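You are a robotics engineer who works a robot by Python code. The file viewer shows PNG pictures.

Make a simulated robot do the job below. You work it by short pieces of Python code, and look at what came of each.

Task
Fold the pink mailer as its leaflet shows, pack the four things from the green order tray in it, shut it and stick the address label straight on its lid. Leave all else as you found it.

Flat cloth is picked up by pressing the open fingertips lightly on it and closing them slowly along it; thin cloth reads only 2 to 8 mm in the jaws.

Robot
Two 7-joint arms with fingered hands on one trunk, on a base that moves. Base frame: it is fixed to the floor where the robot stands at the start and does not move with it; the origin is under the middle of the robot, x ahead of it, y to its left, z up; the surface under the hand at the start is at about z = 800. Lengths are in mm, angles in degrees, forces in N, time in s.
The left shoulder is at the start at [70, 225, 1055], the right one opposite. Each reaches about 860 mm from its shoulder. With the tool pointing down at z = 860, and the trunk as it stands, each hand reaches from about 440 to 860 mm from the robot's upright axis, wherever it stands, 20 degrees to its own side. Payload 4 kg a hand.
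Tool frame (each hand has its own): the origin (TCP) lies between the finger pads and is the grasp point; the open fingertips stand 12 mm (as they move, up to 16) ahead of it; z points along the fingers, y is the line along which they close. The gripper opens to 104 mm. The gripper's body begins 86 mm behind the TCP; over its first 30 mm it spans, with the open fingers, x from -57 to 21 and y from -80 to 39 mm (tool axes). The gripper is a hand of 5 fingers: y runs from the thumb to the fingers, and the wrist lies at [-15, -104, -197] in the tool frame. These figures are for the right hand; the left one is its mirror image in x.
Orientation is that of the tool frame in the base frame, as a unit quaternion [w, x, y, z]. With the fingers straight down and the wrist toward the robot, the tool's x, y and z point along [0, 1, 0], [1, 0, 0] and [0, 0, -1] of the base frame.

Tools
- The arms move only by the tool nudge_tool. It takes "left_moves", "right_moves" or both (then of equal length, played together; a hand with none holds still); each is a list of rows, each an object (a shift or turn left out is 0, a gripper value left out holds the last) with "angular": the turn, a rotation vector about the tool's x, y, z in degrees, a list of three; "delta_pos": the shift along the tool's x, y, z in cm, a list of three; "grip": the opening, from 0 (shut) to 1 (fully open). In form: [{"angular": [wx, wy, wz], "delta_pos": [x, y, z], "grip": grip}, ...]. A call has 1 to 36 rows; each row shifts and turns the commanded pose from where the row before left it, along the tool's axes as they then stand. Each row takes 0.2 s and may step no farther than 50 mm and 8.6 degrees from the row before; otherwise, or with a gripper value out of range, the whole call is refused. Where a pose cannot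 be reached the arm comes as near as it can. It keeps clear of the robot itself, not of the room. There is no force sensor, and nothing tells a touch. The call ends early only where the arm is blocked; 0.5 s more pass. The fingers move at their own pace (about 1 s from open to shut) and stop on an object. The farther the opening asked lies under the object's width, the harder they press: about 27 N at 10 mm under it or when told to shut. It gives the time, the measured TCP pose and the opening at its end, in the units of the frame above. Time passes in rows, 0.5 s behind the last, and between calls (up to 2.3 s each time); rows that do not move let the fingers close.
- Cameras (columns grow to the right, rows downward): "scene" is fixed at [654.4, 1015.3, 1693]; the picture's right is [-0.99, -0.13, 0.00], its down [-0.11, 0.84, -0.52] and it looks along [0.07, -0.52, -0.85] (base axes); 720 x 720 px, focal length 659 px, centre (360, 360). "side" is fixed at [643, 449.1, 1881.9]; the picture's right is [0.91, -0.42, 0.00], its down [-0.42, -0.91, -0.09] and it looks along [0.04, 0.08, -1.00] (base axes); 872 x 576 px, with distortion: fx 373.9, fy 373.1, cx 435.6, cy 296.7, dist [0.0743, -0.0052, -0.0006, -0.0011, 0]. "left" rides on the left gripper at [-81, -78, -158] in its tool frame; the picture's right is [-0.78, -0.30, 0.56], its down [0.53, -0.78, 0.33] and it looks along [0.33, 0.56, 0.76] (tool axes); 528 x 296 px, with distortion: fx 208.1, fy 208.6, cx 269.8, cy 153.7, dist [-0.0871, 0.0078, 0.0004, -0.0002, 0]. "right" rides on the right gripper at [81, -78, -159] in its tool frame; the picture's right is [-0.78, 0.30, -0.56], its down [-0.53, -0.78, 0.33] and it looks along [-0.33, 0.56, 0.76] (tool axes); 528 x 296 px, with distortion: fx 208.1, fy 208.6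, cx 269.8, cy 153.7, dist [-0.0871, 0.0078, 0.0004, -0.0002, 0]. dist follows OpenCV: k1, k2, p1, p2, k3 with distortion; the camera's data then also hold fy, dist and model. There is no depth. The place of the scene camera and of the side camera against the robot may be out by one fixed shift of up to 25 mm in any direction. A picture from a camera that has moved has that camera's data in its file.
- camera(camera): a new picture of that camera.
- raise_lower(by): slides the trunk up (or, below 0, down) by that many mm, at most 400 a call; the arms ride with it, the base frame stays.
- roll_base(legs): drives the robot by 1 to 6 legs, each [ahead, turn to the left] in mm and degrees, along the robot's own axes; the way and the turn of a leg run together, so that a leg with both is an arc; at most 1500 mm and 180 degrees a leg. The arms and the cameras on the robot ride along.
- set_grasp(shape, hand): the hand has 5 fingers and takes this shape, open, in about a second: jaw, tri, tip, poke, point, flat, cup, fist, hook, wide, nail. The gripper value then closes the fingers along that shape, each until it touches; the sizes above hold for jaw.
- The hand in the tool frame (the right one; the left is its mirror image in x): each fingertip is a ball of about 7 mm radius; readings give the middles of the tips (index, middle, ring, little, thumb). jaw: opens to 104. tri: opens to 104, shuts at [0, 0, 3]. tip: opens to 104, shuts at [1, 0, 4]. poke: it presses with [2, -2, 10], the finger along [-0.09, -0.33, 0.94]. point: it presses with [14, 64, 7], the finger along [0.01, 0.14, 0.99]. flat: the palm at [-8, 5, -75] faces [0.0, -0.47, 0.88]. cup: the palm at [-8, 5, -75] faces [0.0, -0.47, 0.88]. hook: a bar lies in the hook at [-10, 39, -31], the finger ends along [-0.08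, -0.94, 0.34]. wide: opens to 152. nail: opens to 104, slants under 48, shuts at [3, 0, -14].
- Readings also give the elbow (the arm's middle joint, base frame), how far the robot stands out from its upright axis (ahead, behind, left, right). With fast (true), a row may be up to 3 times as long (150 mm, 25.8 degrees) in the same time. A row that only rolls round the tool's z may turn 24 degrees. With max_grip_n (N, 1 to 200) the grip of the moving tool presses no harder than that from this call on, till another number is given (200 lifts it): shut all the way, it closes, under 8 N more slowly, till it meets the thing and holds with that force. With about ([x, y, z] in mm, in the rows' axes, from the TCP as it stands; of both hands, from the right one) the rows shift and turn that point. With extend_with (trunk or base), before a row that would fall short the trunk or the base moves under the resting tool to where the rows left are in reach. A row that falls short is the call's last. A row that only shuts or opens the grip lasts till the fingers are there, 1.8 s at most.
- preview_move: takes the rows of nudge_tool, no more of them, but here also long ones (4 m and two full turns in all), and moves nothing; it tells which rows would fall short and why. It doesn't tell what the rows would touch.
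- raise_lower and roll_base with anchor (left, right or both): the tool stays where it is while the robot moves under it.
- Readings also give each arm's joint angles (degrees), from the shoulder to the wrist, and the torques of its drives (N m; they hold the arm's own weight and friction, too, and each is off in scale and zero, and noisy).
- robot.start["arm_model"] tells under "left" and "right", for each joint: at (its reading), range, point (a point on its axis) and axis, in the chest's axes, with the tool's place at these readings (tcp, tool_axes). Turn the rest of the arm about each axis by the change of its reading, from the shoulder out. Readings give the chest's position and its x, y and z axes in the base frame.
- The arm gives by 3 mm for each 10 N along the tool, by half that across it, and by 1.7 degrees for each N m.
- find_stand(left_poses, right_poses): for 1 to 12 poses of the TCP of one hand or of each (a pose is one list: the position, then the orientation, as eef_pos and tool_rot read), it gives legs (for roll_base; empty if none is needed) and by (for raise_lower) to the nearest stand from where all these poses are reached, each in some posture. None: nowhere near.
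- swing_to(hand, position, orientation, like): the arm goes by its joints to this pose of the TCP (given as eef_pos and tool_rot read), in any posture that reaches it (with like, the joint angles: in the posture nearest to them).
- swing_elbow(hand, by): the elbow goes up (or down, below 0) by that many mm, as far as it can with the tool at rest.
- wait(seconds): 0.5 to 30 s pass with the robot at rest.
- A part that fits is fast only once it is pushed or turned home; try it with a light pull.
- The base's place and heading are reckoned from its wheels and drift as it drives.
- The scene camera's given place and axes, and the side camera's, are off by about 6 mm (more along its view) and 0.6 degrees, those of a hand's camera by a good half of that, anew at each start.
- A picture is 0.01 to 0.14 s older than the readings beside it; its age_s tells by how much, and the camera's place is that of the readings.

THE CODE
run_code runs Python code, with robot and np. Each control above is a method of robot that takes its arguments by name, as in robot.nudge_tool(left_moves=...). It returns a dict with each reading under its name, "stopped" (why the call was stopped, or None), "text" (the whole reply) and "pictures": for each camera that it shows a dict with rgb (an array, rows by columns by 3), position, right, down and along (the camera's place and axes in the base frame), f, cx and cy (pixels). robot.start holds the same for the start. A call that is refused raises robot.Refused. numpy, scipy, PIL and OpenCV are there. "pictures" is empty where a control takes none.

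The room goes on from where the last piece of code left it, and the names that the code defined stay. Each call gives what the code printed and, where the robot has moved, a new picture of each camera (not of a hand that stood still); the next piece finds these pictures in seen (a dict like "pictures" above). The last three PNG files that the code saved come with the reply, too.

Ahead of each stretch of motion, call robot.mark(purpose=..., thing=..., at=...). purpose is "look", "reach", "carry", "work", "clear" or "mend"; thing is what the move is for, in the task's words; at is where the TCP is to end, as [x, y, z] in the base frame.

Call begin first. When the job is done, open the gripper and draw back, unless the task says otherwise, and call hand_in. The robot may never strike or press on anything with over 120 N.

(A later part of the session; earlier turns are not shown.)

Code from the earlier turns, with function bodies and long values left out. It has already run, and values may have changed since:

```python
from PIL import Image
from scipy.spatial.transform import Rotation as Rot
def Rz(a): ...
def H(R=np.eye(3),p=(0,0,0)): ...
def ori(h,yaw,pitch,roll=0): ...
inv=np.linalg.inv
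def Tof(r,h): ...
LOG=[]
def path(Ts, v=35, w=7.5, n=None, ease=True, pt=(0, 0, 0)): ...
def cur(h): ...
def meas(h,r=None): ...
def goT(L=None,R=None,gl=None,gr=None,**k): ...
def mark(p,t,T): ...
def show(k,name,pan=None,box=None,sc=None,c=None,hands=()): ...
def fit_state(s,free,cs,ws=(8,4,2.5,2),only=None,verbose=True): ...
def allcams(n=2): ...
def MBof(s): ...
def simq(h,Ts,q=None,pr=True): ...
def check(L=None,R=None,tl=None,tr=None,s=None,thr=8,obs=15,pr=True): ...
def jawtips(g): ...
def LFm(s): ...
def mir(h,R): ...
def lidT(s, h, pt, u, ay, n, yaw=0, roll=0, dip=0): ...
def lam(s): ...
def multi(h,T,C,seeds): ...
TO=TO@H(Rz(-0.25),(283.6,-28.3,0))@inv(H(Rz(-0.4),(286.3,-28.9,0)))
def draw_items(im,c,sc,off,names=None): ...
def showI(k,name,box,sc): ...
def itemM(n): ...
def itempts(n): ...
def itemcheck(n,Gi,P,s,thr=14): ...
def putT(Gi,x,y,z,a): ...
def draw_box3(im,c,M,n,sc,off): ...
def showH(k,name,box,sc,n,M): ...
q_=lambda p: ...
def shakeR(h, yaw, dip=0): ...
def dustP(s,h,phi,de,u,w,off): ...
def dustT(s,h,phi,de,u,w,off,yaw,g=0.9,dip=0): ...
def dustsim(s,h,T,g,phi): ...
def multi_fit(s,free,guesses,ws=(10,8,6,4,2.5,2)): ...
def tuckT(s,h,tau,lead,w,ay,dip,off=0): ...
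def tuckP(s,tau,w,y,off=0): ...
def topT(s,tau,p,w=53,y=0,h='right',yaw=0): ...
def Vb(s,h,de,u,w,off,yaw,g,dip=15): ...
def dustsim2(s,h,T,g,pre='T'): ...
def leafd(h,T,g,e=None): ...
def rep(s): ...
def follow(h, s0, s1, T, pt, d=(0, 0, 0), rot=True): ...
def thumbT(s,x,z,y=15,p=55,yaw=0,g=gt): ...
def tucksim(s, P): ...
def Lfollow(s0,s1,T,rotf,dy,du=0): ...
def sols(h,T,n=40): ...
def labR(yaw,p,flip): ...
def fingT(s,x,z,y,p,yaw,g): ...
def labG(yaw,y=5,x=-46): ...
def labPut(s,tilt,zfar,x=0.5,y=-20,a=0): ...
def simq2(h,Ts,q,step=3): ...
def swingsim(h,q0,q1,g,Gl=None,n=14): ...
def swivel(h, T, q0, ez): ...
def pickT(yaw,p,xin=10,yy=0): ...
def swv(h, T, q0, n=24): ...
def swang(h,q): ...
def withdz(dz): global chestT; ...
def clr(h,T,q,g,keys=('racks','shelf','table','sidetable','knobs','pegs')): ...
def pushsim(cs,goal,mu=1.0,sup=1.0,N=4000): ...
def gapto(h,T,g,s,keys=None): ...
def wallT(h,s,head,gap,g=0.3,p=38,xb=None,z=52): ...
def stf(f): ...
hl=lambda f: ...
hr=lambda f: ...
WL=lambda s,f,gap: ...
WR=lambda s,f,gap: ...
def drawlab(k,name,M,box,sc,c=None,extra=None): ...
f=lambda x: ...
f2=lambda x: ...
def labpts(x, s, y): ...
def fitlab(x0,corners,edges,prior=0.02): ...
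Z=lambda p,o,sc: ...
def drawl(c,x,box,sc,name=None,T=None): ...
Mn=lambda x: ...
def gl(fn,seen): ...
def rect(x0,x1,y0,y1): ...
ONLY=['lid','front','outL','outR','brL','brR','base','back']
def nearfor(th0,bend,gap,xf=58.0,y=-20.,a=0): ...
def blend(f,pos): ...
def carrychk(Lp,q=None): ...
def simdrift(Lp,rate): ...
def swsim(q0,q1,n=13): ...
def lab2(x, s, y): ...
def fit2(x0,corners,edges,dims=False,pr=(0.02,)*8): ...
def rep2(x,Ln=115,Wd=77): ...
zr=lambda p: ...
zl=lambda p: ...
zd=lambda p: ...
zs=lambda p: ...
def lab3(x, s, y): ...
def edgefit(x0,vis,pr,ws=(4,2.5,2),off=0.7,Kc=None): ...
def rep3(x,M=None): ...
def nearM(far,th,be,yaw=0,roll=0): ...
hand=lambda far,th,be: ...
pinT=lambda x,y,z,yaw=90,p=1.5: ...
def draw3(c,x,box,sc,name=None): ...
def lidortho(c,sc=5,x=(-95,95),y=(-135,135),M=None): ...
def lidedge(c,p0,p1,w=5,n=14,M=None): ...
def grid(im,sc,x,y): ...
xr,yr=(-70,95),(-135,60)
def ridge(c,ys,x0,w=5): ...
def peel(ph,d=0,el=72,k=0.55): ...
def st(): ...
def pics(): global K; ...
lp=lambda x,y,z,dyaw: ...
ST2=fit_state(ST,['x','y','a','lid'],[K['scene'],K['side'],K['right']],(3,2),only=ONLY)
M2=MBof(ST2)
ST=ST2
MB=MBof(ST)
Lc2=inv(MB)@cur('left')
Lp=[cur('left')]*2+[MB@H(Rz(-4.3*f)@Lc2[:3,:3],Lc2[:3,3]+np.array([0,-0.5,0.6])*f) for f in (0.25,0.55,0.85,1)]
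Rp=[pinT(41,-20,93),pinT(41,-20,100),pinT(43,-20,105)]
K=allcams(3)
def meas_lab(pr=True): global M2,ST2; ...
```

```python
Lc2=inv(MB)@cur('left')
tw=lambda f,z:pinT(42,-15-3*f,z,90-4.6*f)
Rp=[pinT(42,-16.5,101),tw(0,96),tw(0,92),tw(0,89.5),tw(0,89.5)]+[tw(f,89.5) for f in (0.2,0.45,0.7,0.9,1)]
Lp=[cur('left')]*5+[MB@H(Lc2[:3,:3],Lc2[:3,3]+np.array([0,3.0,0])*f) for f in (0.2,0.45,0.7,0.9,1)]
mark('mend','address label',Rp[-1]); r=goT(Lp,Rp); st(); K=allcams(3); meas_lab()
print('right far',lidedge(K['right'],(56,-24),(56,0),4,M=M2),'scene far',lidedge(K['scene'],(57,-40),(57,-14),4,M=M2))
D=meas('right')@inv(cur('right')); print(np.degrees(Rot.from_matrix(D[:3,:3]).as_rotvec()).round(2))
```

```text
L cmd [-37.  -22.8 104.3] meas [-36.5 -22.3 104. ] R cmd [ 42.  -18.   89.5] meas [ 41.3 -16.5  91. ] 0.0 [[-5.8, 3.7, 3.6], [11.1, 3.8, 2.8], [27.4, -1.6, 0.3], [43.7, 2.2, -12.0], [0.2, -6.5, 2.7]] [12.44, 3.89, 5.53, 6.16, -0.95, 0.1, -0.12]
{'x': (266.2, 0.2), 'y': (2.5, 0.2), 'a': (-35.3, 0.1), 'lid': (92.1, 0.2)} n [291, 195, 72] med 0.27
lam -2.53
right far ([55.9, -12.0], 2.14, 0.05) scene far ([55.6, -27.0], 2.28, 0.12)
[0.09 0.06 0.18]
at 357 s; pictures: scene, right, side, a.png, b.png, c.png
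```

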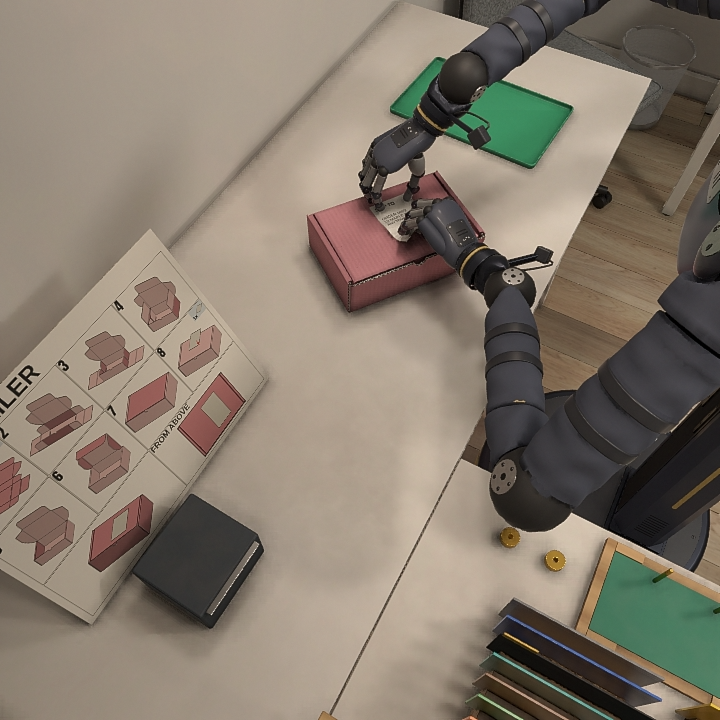

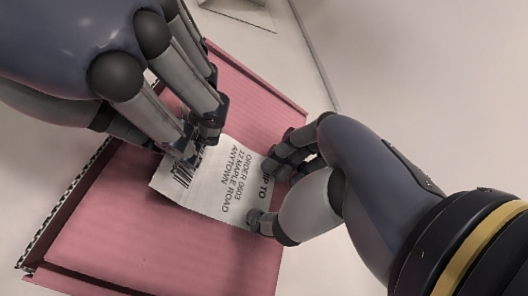

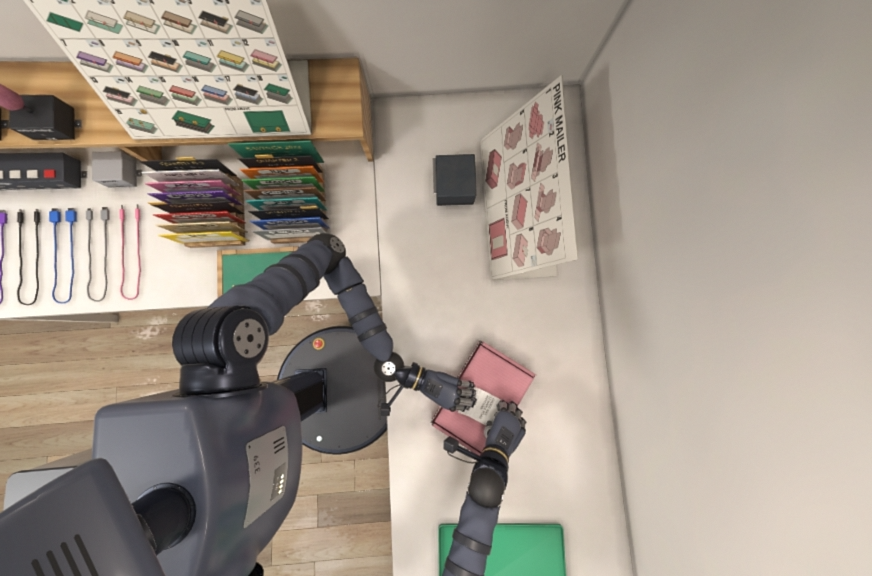

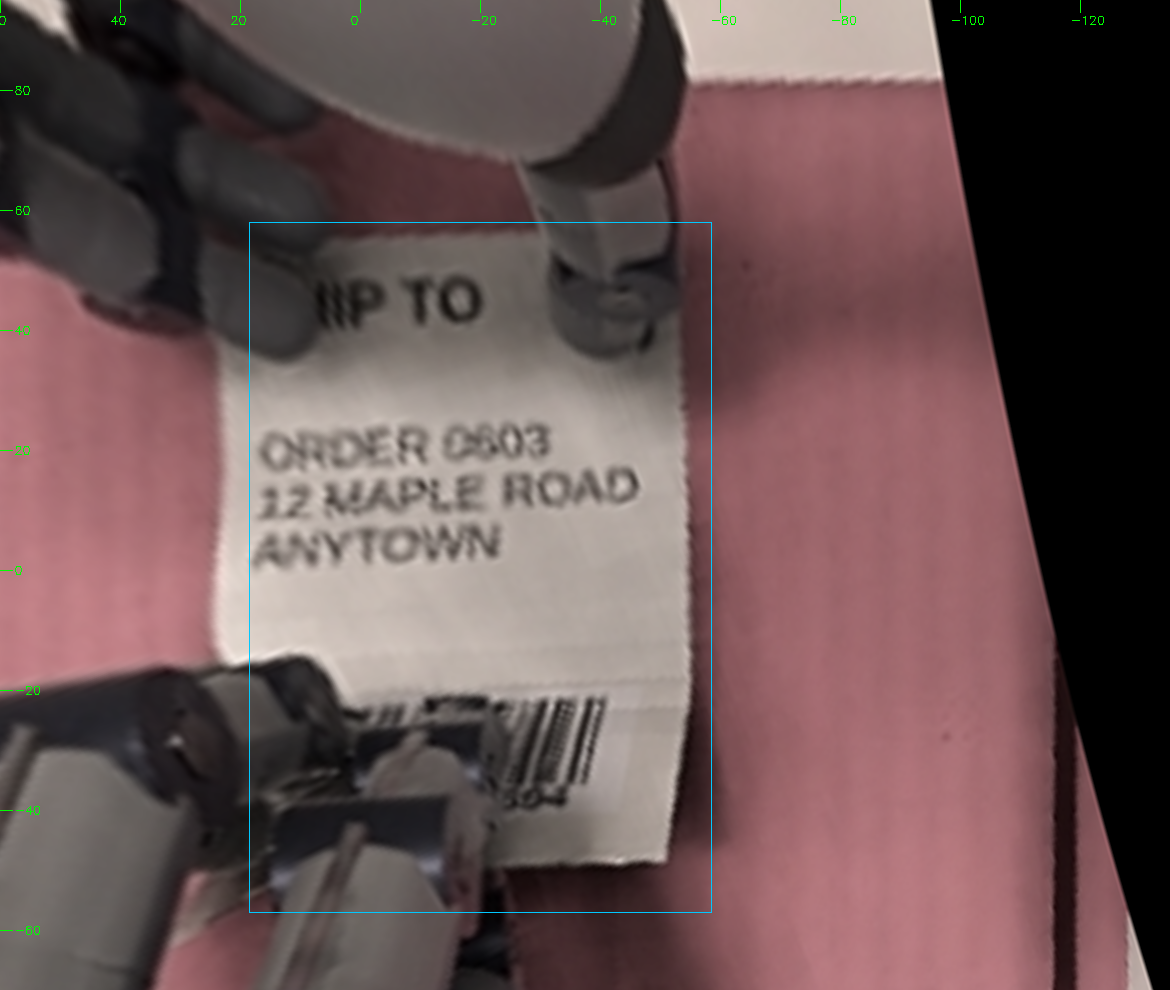

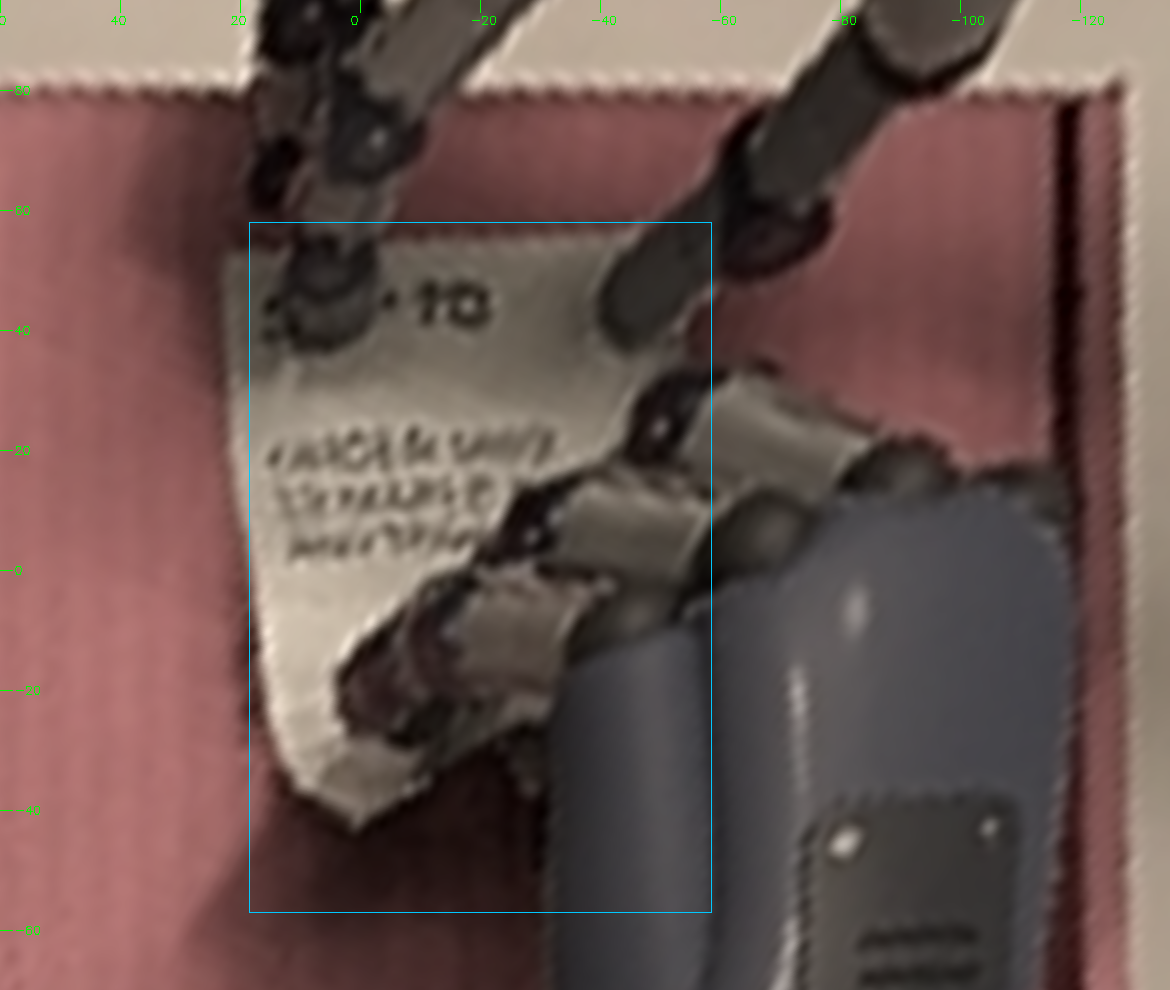

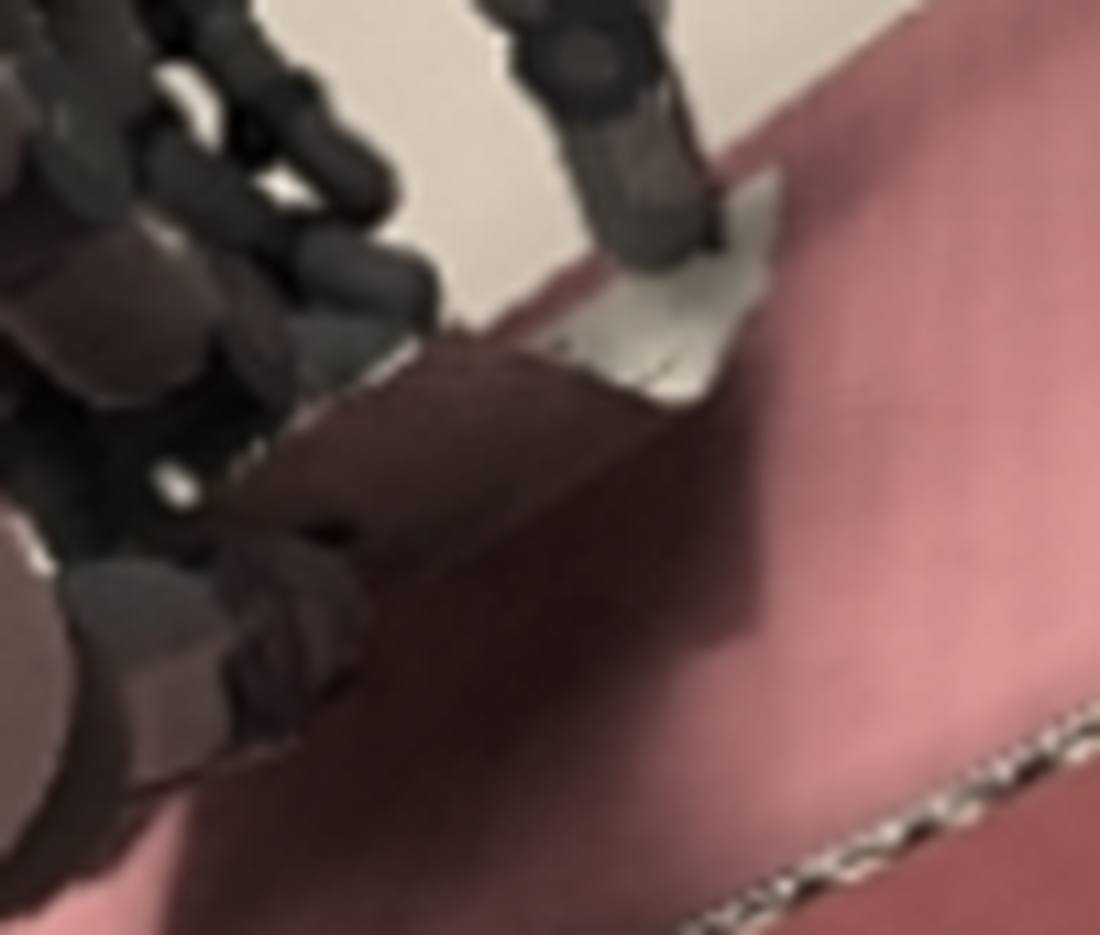

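```python
Lc2=inv(MB)@cur('left'); fs_=(0.2,0.45,0.7,0.9,1)
Rp=[tw(1+0.95*f,89.5) for f in fs_]
Lp=[MB@H(Lc2[:3,:3],Lc2[:3,3]+np.array([0,1.2,0])*f) for f in fs_]
mark('mend','address label',Rp[-1]); r=goT(Lp,Rp); st(); K=allcams(3); meas_lab()
print('right far',lidedge(K['right'],(56,-24),(56,0),4,M=M2),'redge',lidedge(K['right'],(0,-55),(30,-55),4,M=M2),'hinge',lidedge(K['right'],(81.5,-92),(81.5,-60),3,M=M2),'scene far',lidedge(K['scene'],(56,-42),(56,-12),4,M=M2),lidedge(K['scene'],(22,21),(50,21),4,M=M2))
```

```text
L cmd [-37.  -21.6 104.3] meas [-36.4 -22.  104.2] R cmd [ 42.  -20.8  89.5] meas [ 41.4 -17.4  92.6] 0.0 [[-5.8, 3.7, 3.6], [11.1, 3.8, 2.8], [27.2, -0.8, 0.4], [43.7, 2.2, -12.0], [0.2, -6.5, 2.7]] [12.25, 3.68, 6.2, 5.8, -1.19, 0.41, -0.17]
{'x': (266.1, 0.2), 'y': (2.4, 0.1), 'a': (-35.3, 0.1), 'lid': (92.2, 0.3)} n [293, 191, 70] med 0.24
lam -2.65
right far ([56.3, -12.0], 1.79, 0.1) redge ([15.0, -52.8], 1.89, 0.04) hinge ([82.2, -76.0], 0.16, 0.08) scene far ([55.7, -27.0], 2.12, 0.12) ([36.0, 22.2], 1.88, 0.25)
at 359 s; pictures: scene, right, side, a.png, b.png, c.png
```

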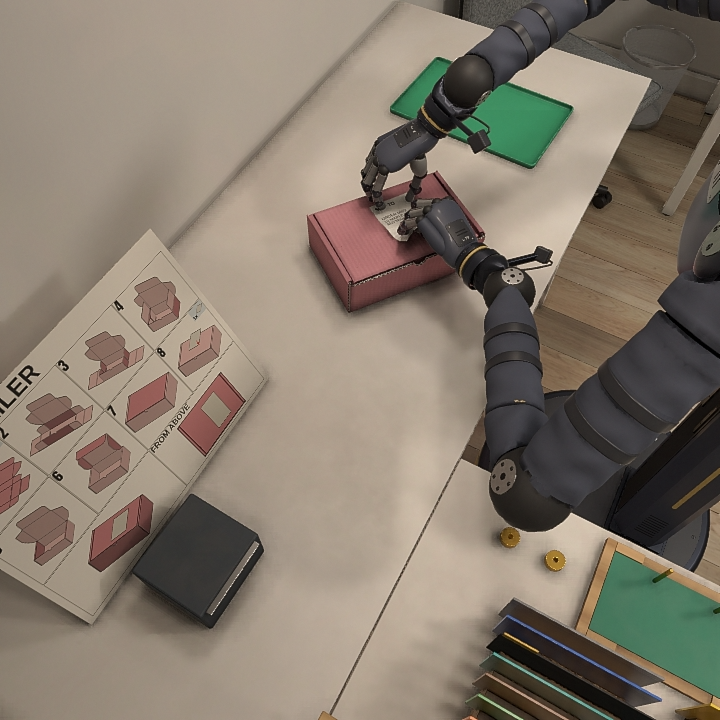

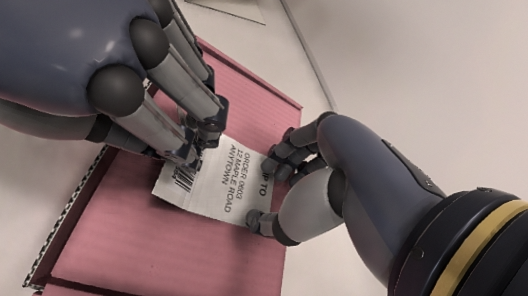

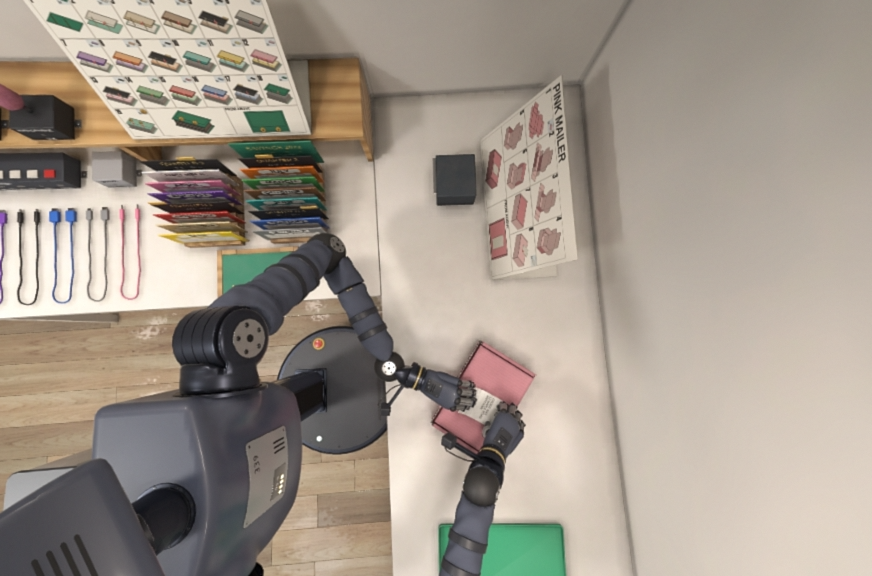

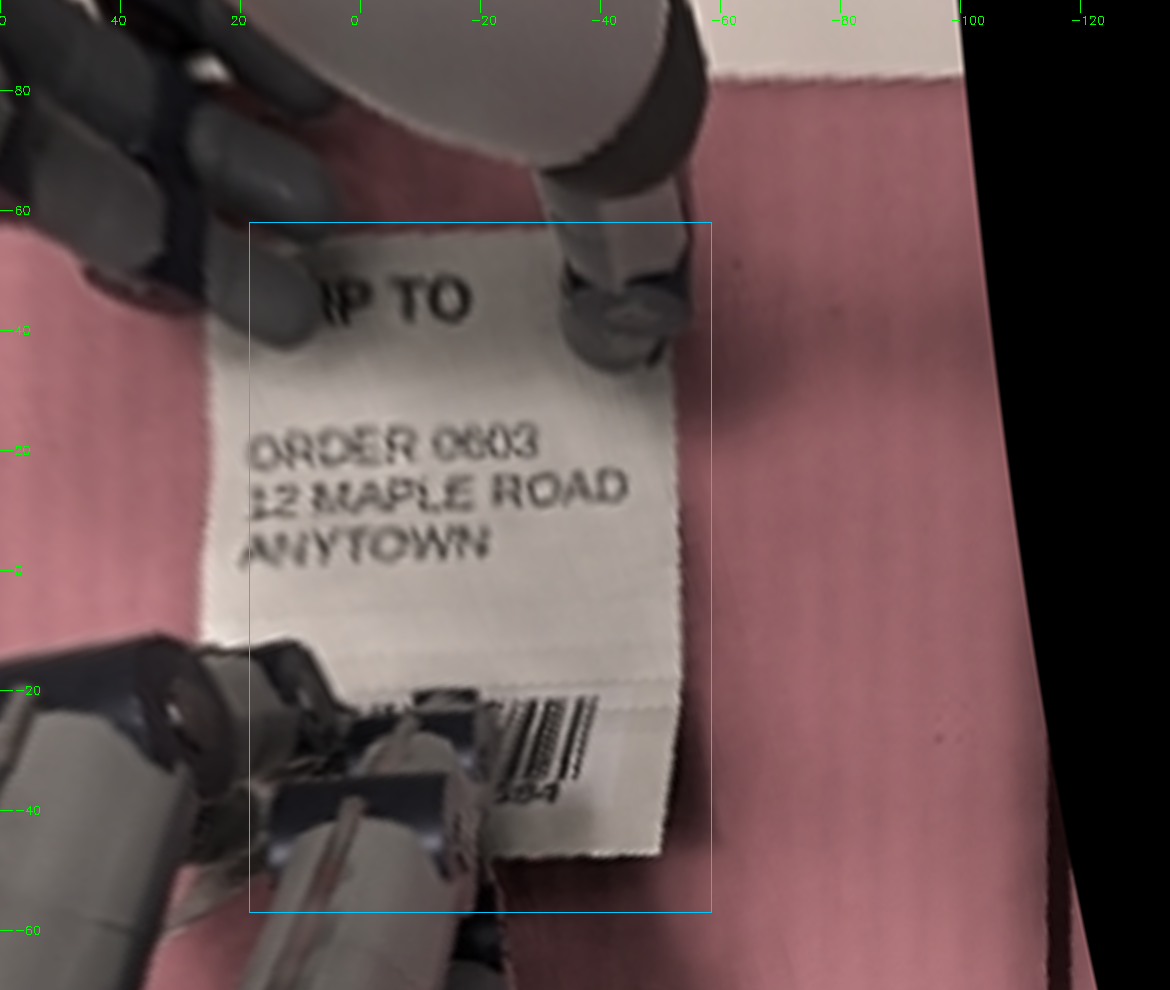

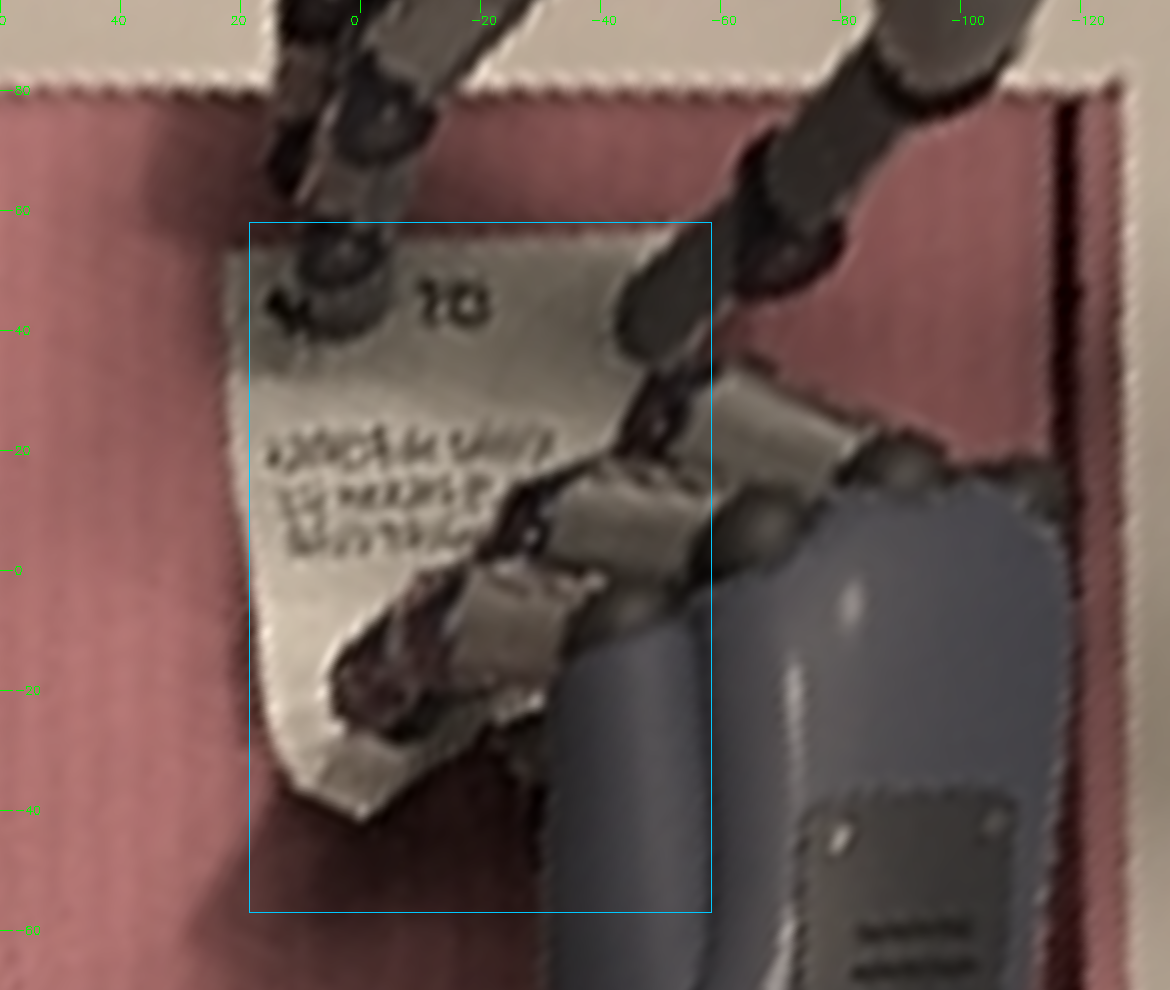

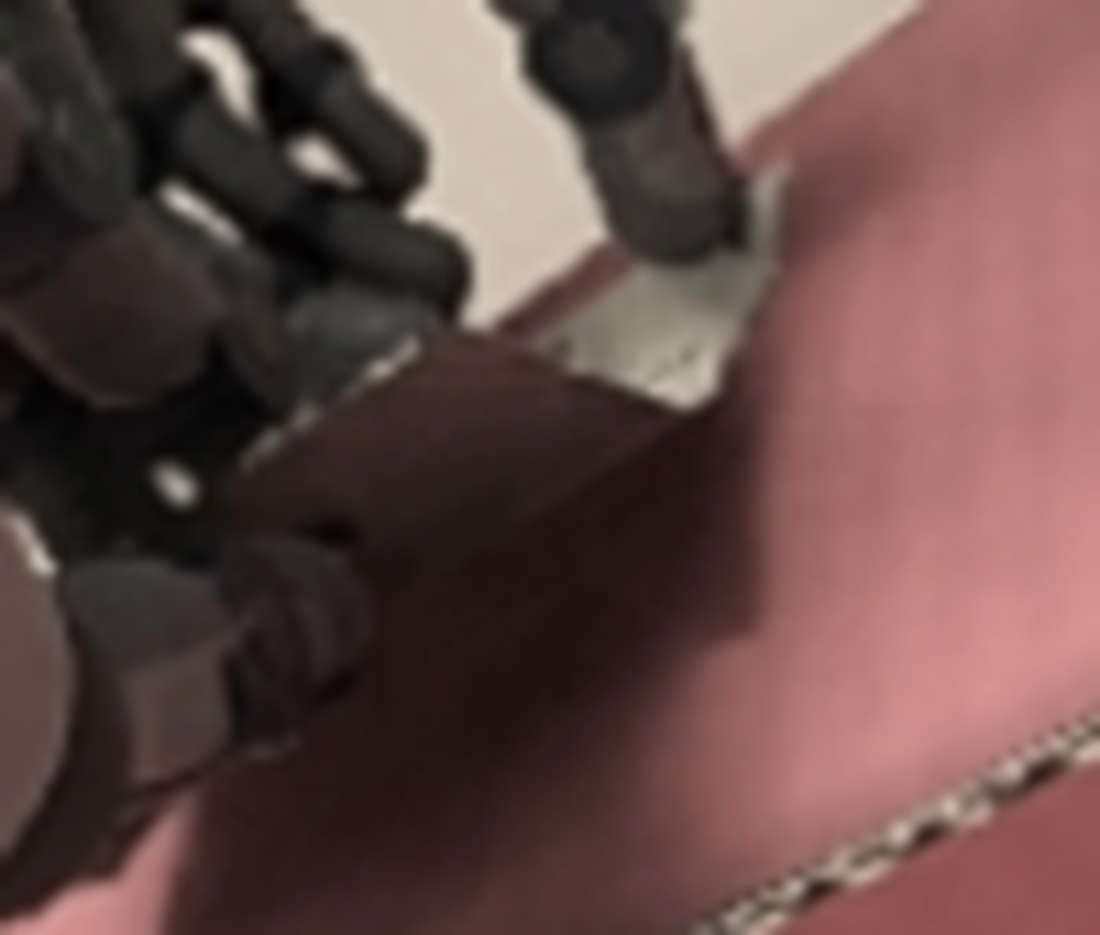

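```python
ST=dict(ST,x=266.0,y=2.4,a=-35.3); MB=MBof(ST)
Rp=[tw(1.9,94),pinT(39,-19,101,82),pinT(30,-17.5,104,83),pinT(24,-17,103,84)]
check([cur('left')],Rp+[pinT(20,-16.5,88,84)],tl=jawtips(0),tr=jawtips(0.35),s=None,obs=15)
mark('work','address label',pinT(20,-16.5,88,84)); r=goT(None,Rp); st(); K=allcams(3); meas_lab()
print('right far',lidedge(K['right'],(56,-24),(56,0),4,M=M2),'redge',lidedge(K['right'],(-10,-54),(15,-54),4,M=M2),'scene far',lidedge(K['scene'],(56,-42),(56,-12),4,M=M2),lidedge(K['scene'],(56,0),(56,19),4,M=M2),lidedge(K['scene'],(22,21),(50,21),4,M=M2),'side',lidedge(K['side'],(0,21),(30,21),4,M=M2))
```

```text
end q {'left': [19, 39, -66, 115, 126, 40, -96], 'right': [75, 26, -99, 94, 55, -40, 32]}
L cmd [-37.1 -21.8 104.3] meas [-36.5 -21.2 103.8] R cmd [ 24. -17. 103.] meas [ 22.5 -16.4 103.8] 0.0 [[-5.8, 3.7, 3.6], [11.1, 3.8, 2.8], [27.2, -0.8, 0.4], [43.7, 2.2, -12.0], [0.2, -6.5, 2.7]] [12.07, 3.48, 5.66, 5.97, -1.1, 0.29, -0.14]
{'x': (266.0, 0.2), 'y': (3.2, 0.2), 'a': (-35.6, 0.1), 'lid': (91.8, 0.3)} n [294, 194, 81] med 0.27
lam -2.28
right far ([56.9, -12.0], 1.79, 0.1) redge ([2.5, -54.4], 2.25, 0.1) scene far ([56.3, -27.0], 2.54, 0.12) ([56.2, 9.5], 20.61, 1.24) ([36.0, 22.2], 1.77, 0.14) side ([15.0, 21.4], 7.23, 1.9)
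at 360 s; pictures: scene, right, side, a.png, b.png, c.png
```

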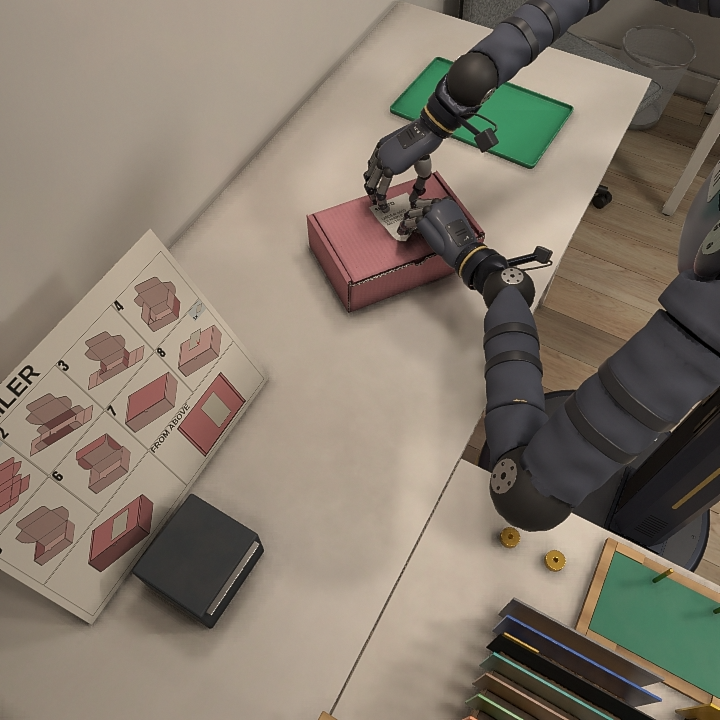

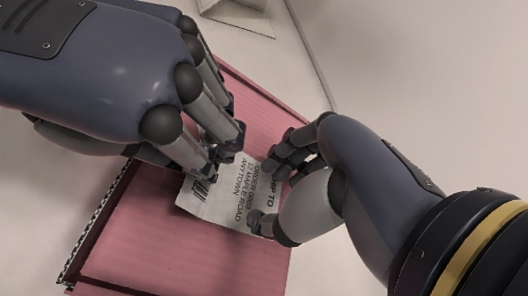

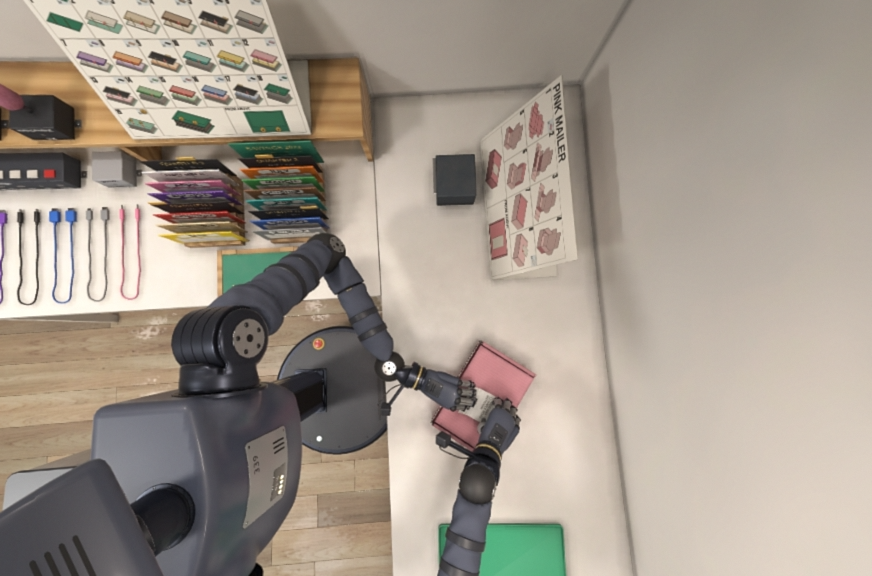

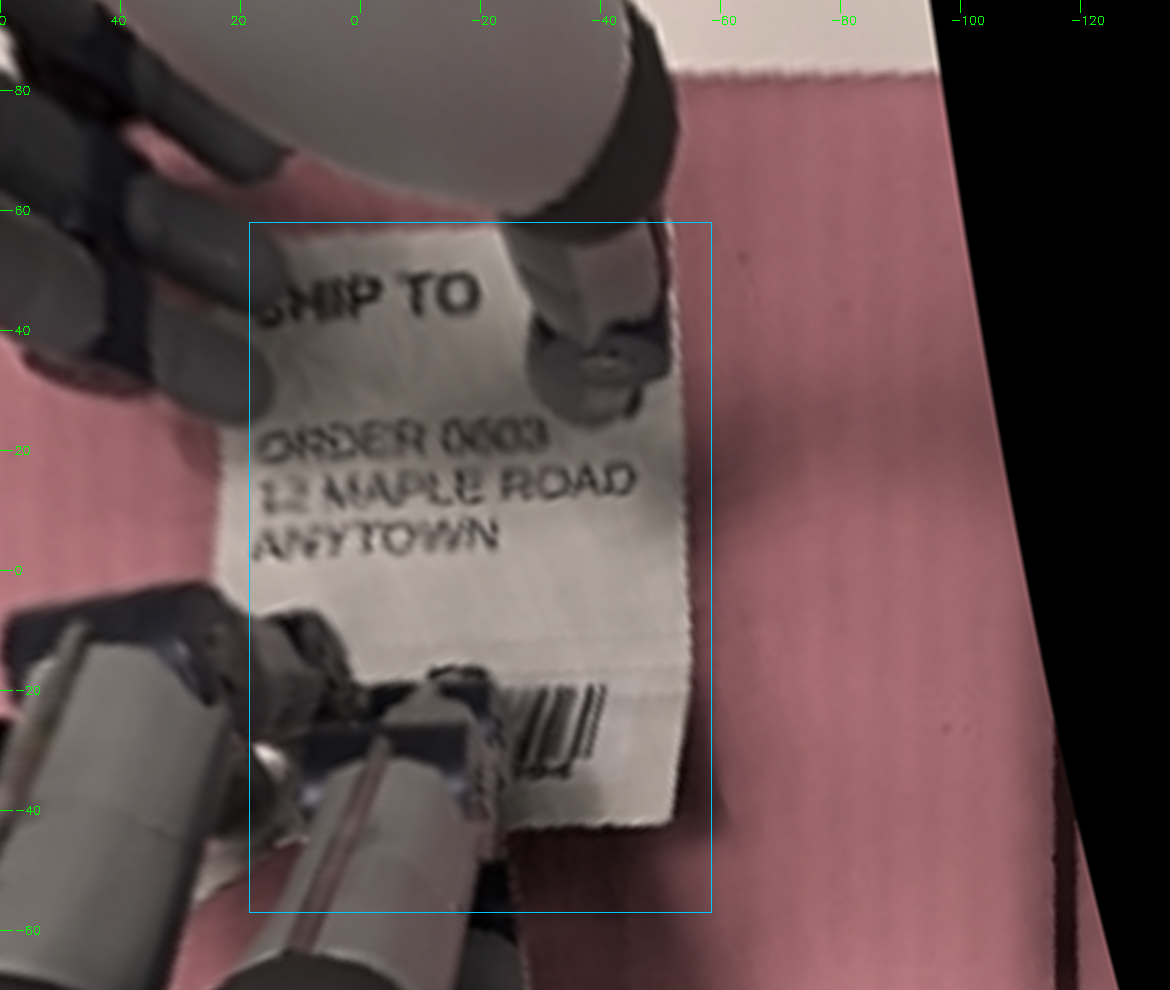

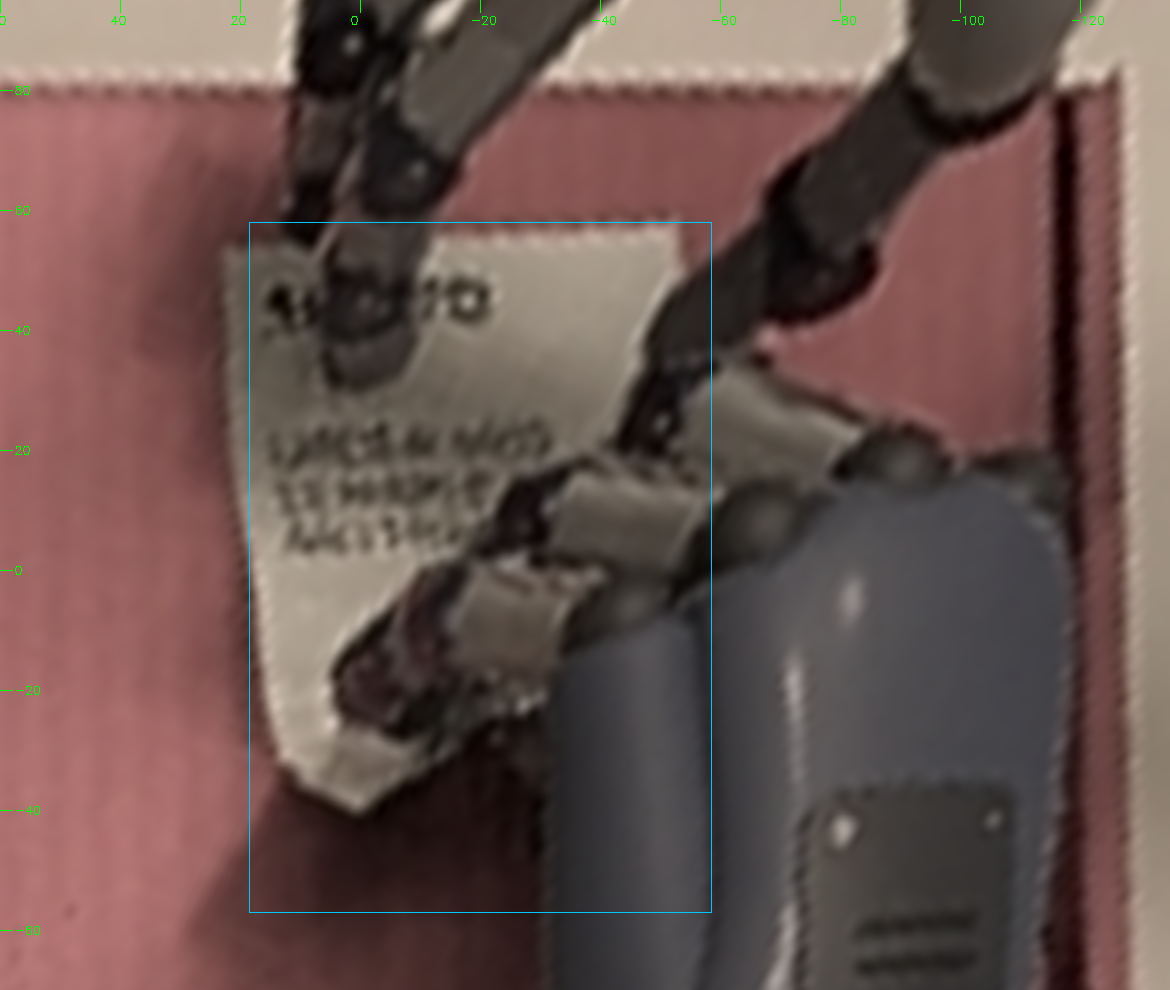

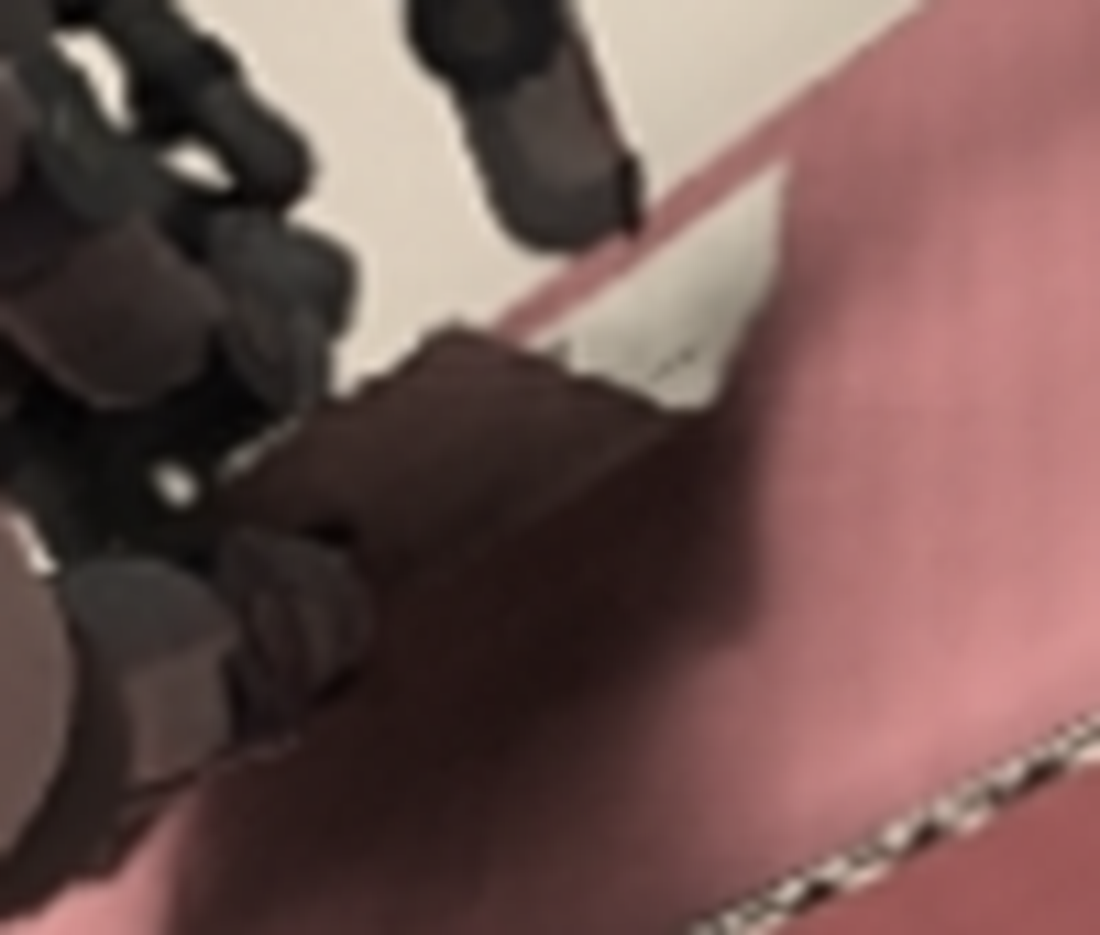

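```python
Rp=[pinT(23,-16.5,z,84) for z in (98,94,90.5,88,87)]
Lc2=inv(MB)@cur('left'); sh=lambda x,y,z:MB@H(Lc2[:3,:3],Lc2[:3,3]+np.array([x,y,z],float))
LPARK=H(ori('left',22,44),(215,215,190))
Lp=[cur('left')]*7+[sh(-1,0,1),sh(-6,0,1.5),sh(-15,0,2),sh(-28,0,4),sh(-42,2,10)]
Lq=path([Lp[-1],sh(-52,35,36),LPARK],v=42,ease=False); Lp=Lp+Lq
gl_=[0]*6+[0.16]*6+list(np.linspace(0.2,0.6,len(Lq)))
S_=dict(ST,lid=92.2)
print([round(gapto('left',T,g,S_)[0]) for T,g in zip(Lp,gl_)])
check(Lp,Rp,tl=[jawtips(g) for g in gl_],tr=jawtips(0.35),s=None,obs=20); simq('left',Lp)
```

```text
[16, 16, 16, 16, 16, 16, 10, 11, 12, 9, 9, 14, 39, 59, 80, 102, 126]
end q {'left': [11, 81, -50, 129, 126, 31, -61], 'right': [75, 27, -100, 93, 55, -39, 32]}
   ([19, 39, -66, 115, 125, 40, -95], [-99, 390, 202], 0)
   ([19, 39, -66, 115, 125, 40, -95], [-99, 390, 202], 0)
   ([19, 39, -66, 115, 125, 40, -95], [-99, 390, 202], 0)
   ([19, 39, -66, 115, 125, 40, -95], [-99, 390, 202], 0)
   ([18, 40, -66, 116, 125, 40, -95], [-102, 394, 204], 0)
   ([16, 43, -66, 119, 123, 41, -94], [-116, 408, 211], 0)
   ([16, 52, -64, 125, 127, 40, -92], [-122, 444, 246], 0)
   ([16, 65, -58, 130, 132, 37, -83], [-138, 489, 309], 0)
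   ([11, 81, -50, 129, 126, 31, -61], [-165, 519, 387], 0)
   ([11, 81, -50, 129, 126, 31, -61], [-165, 519, 387], 0)
at 360 s; pictures: none, as the robot has not moved
```

```python
mark('work','address label',Rp[-1]); r=goT(None,Rp)
mark('clear','address label',LPARK); r=goT(Lp[4:],None,gl=gl_[4:],max_grip_n=200)
st(); K=allcams(3); meas_lab(); show('right','c.png',box=(110,90,310,280),sc=5.5,c=K['right']);
```

```text
L cmd [-164.5  144.   189.1] meas [-165.2  145.2  187.8] R cmd [ 23.  -16.5  87. ] meas [ 19.1 -15.   91.4] 61.3 [[-6.2, 38.6, 3.9], [10.8, 37.8, 4.1], [28.0, 39.4, 0.1], [42.9, 41.5, -13.0], [-0.7, -39.0, 3.2]] [8.77, 13.0, 7.1, 3.93, -0.88, 0.63, -0.12]
{'x': (264.6, 0.1), 'y': (4.4, 0.1), 'a': (-35.4, 0.1), 'lid': (90.1, 0.2)} n [266, 190, 113] med 0.35
lam -0.56
at 366 s; pictures: scene, right, left, side, a.png, b.png, c.png
```

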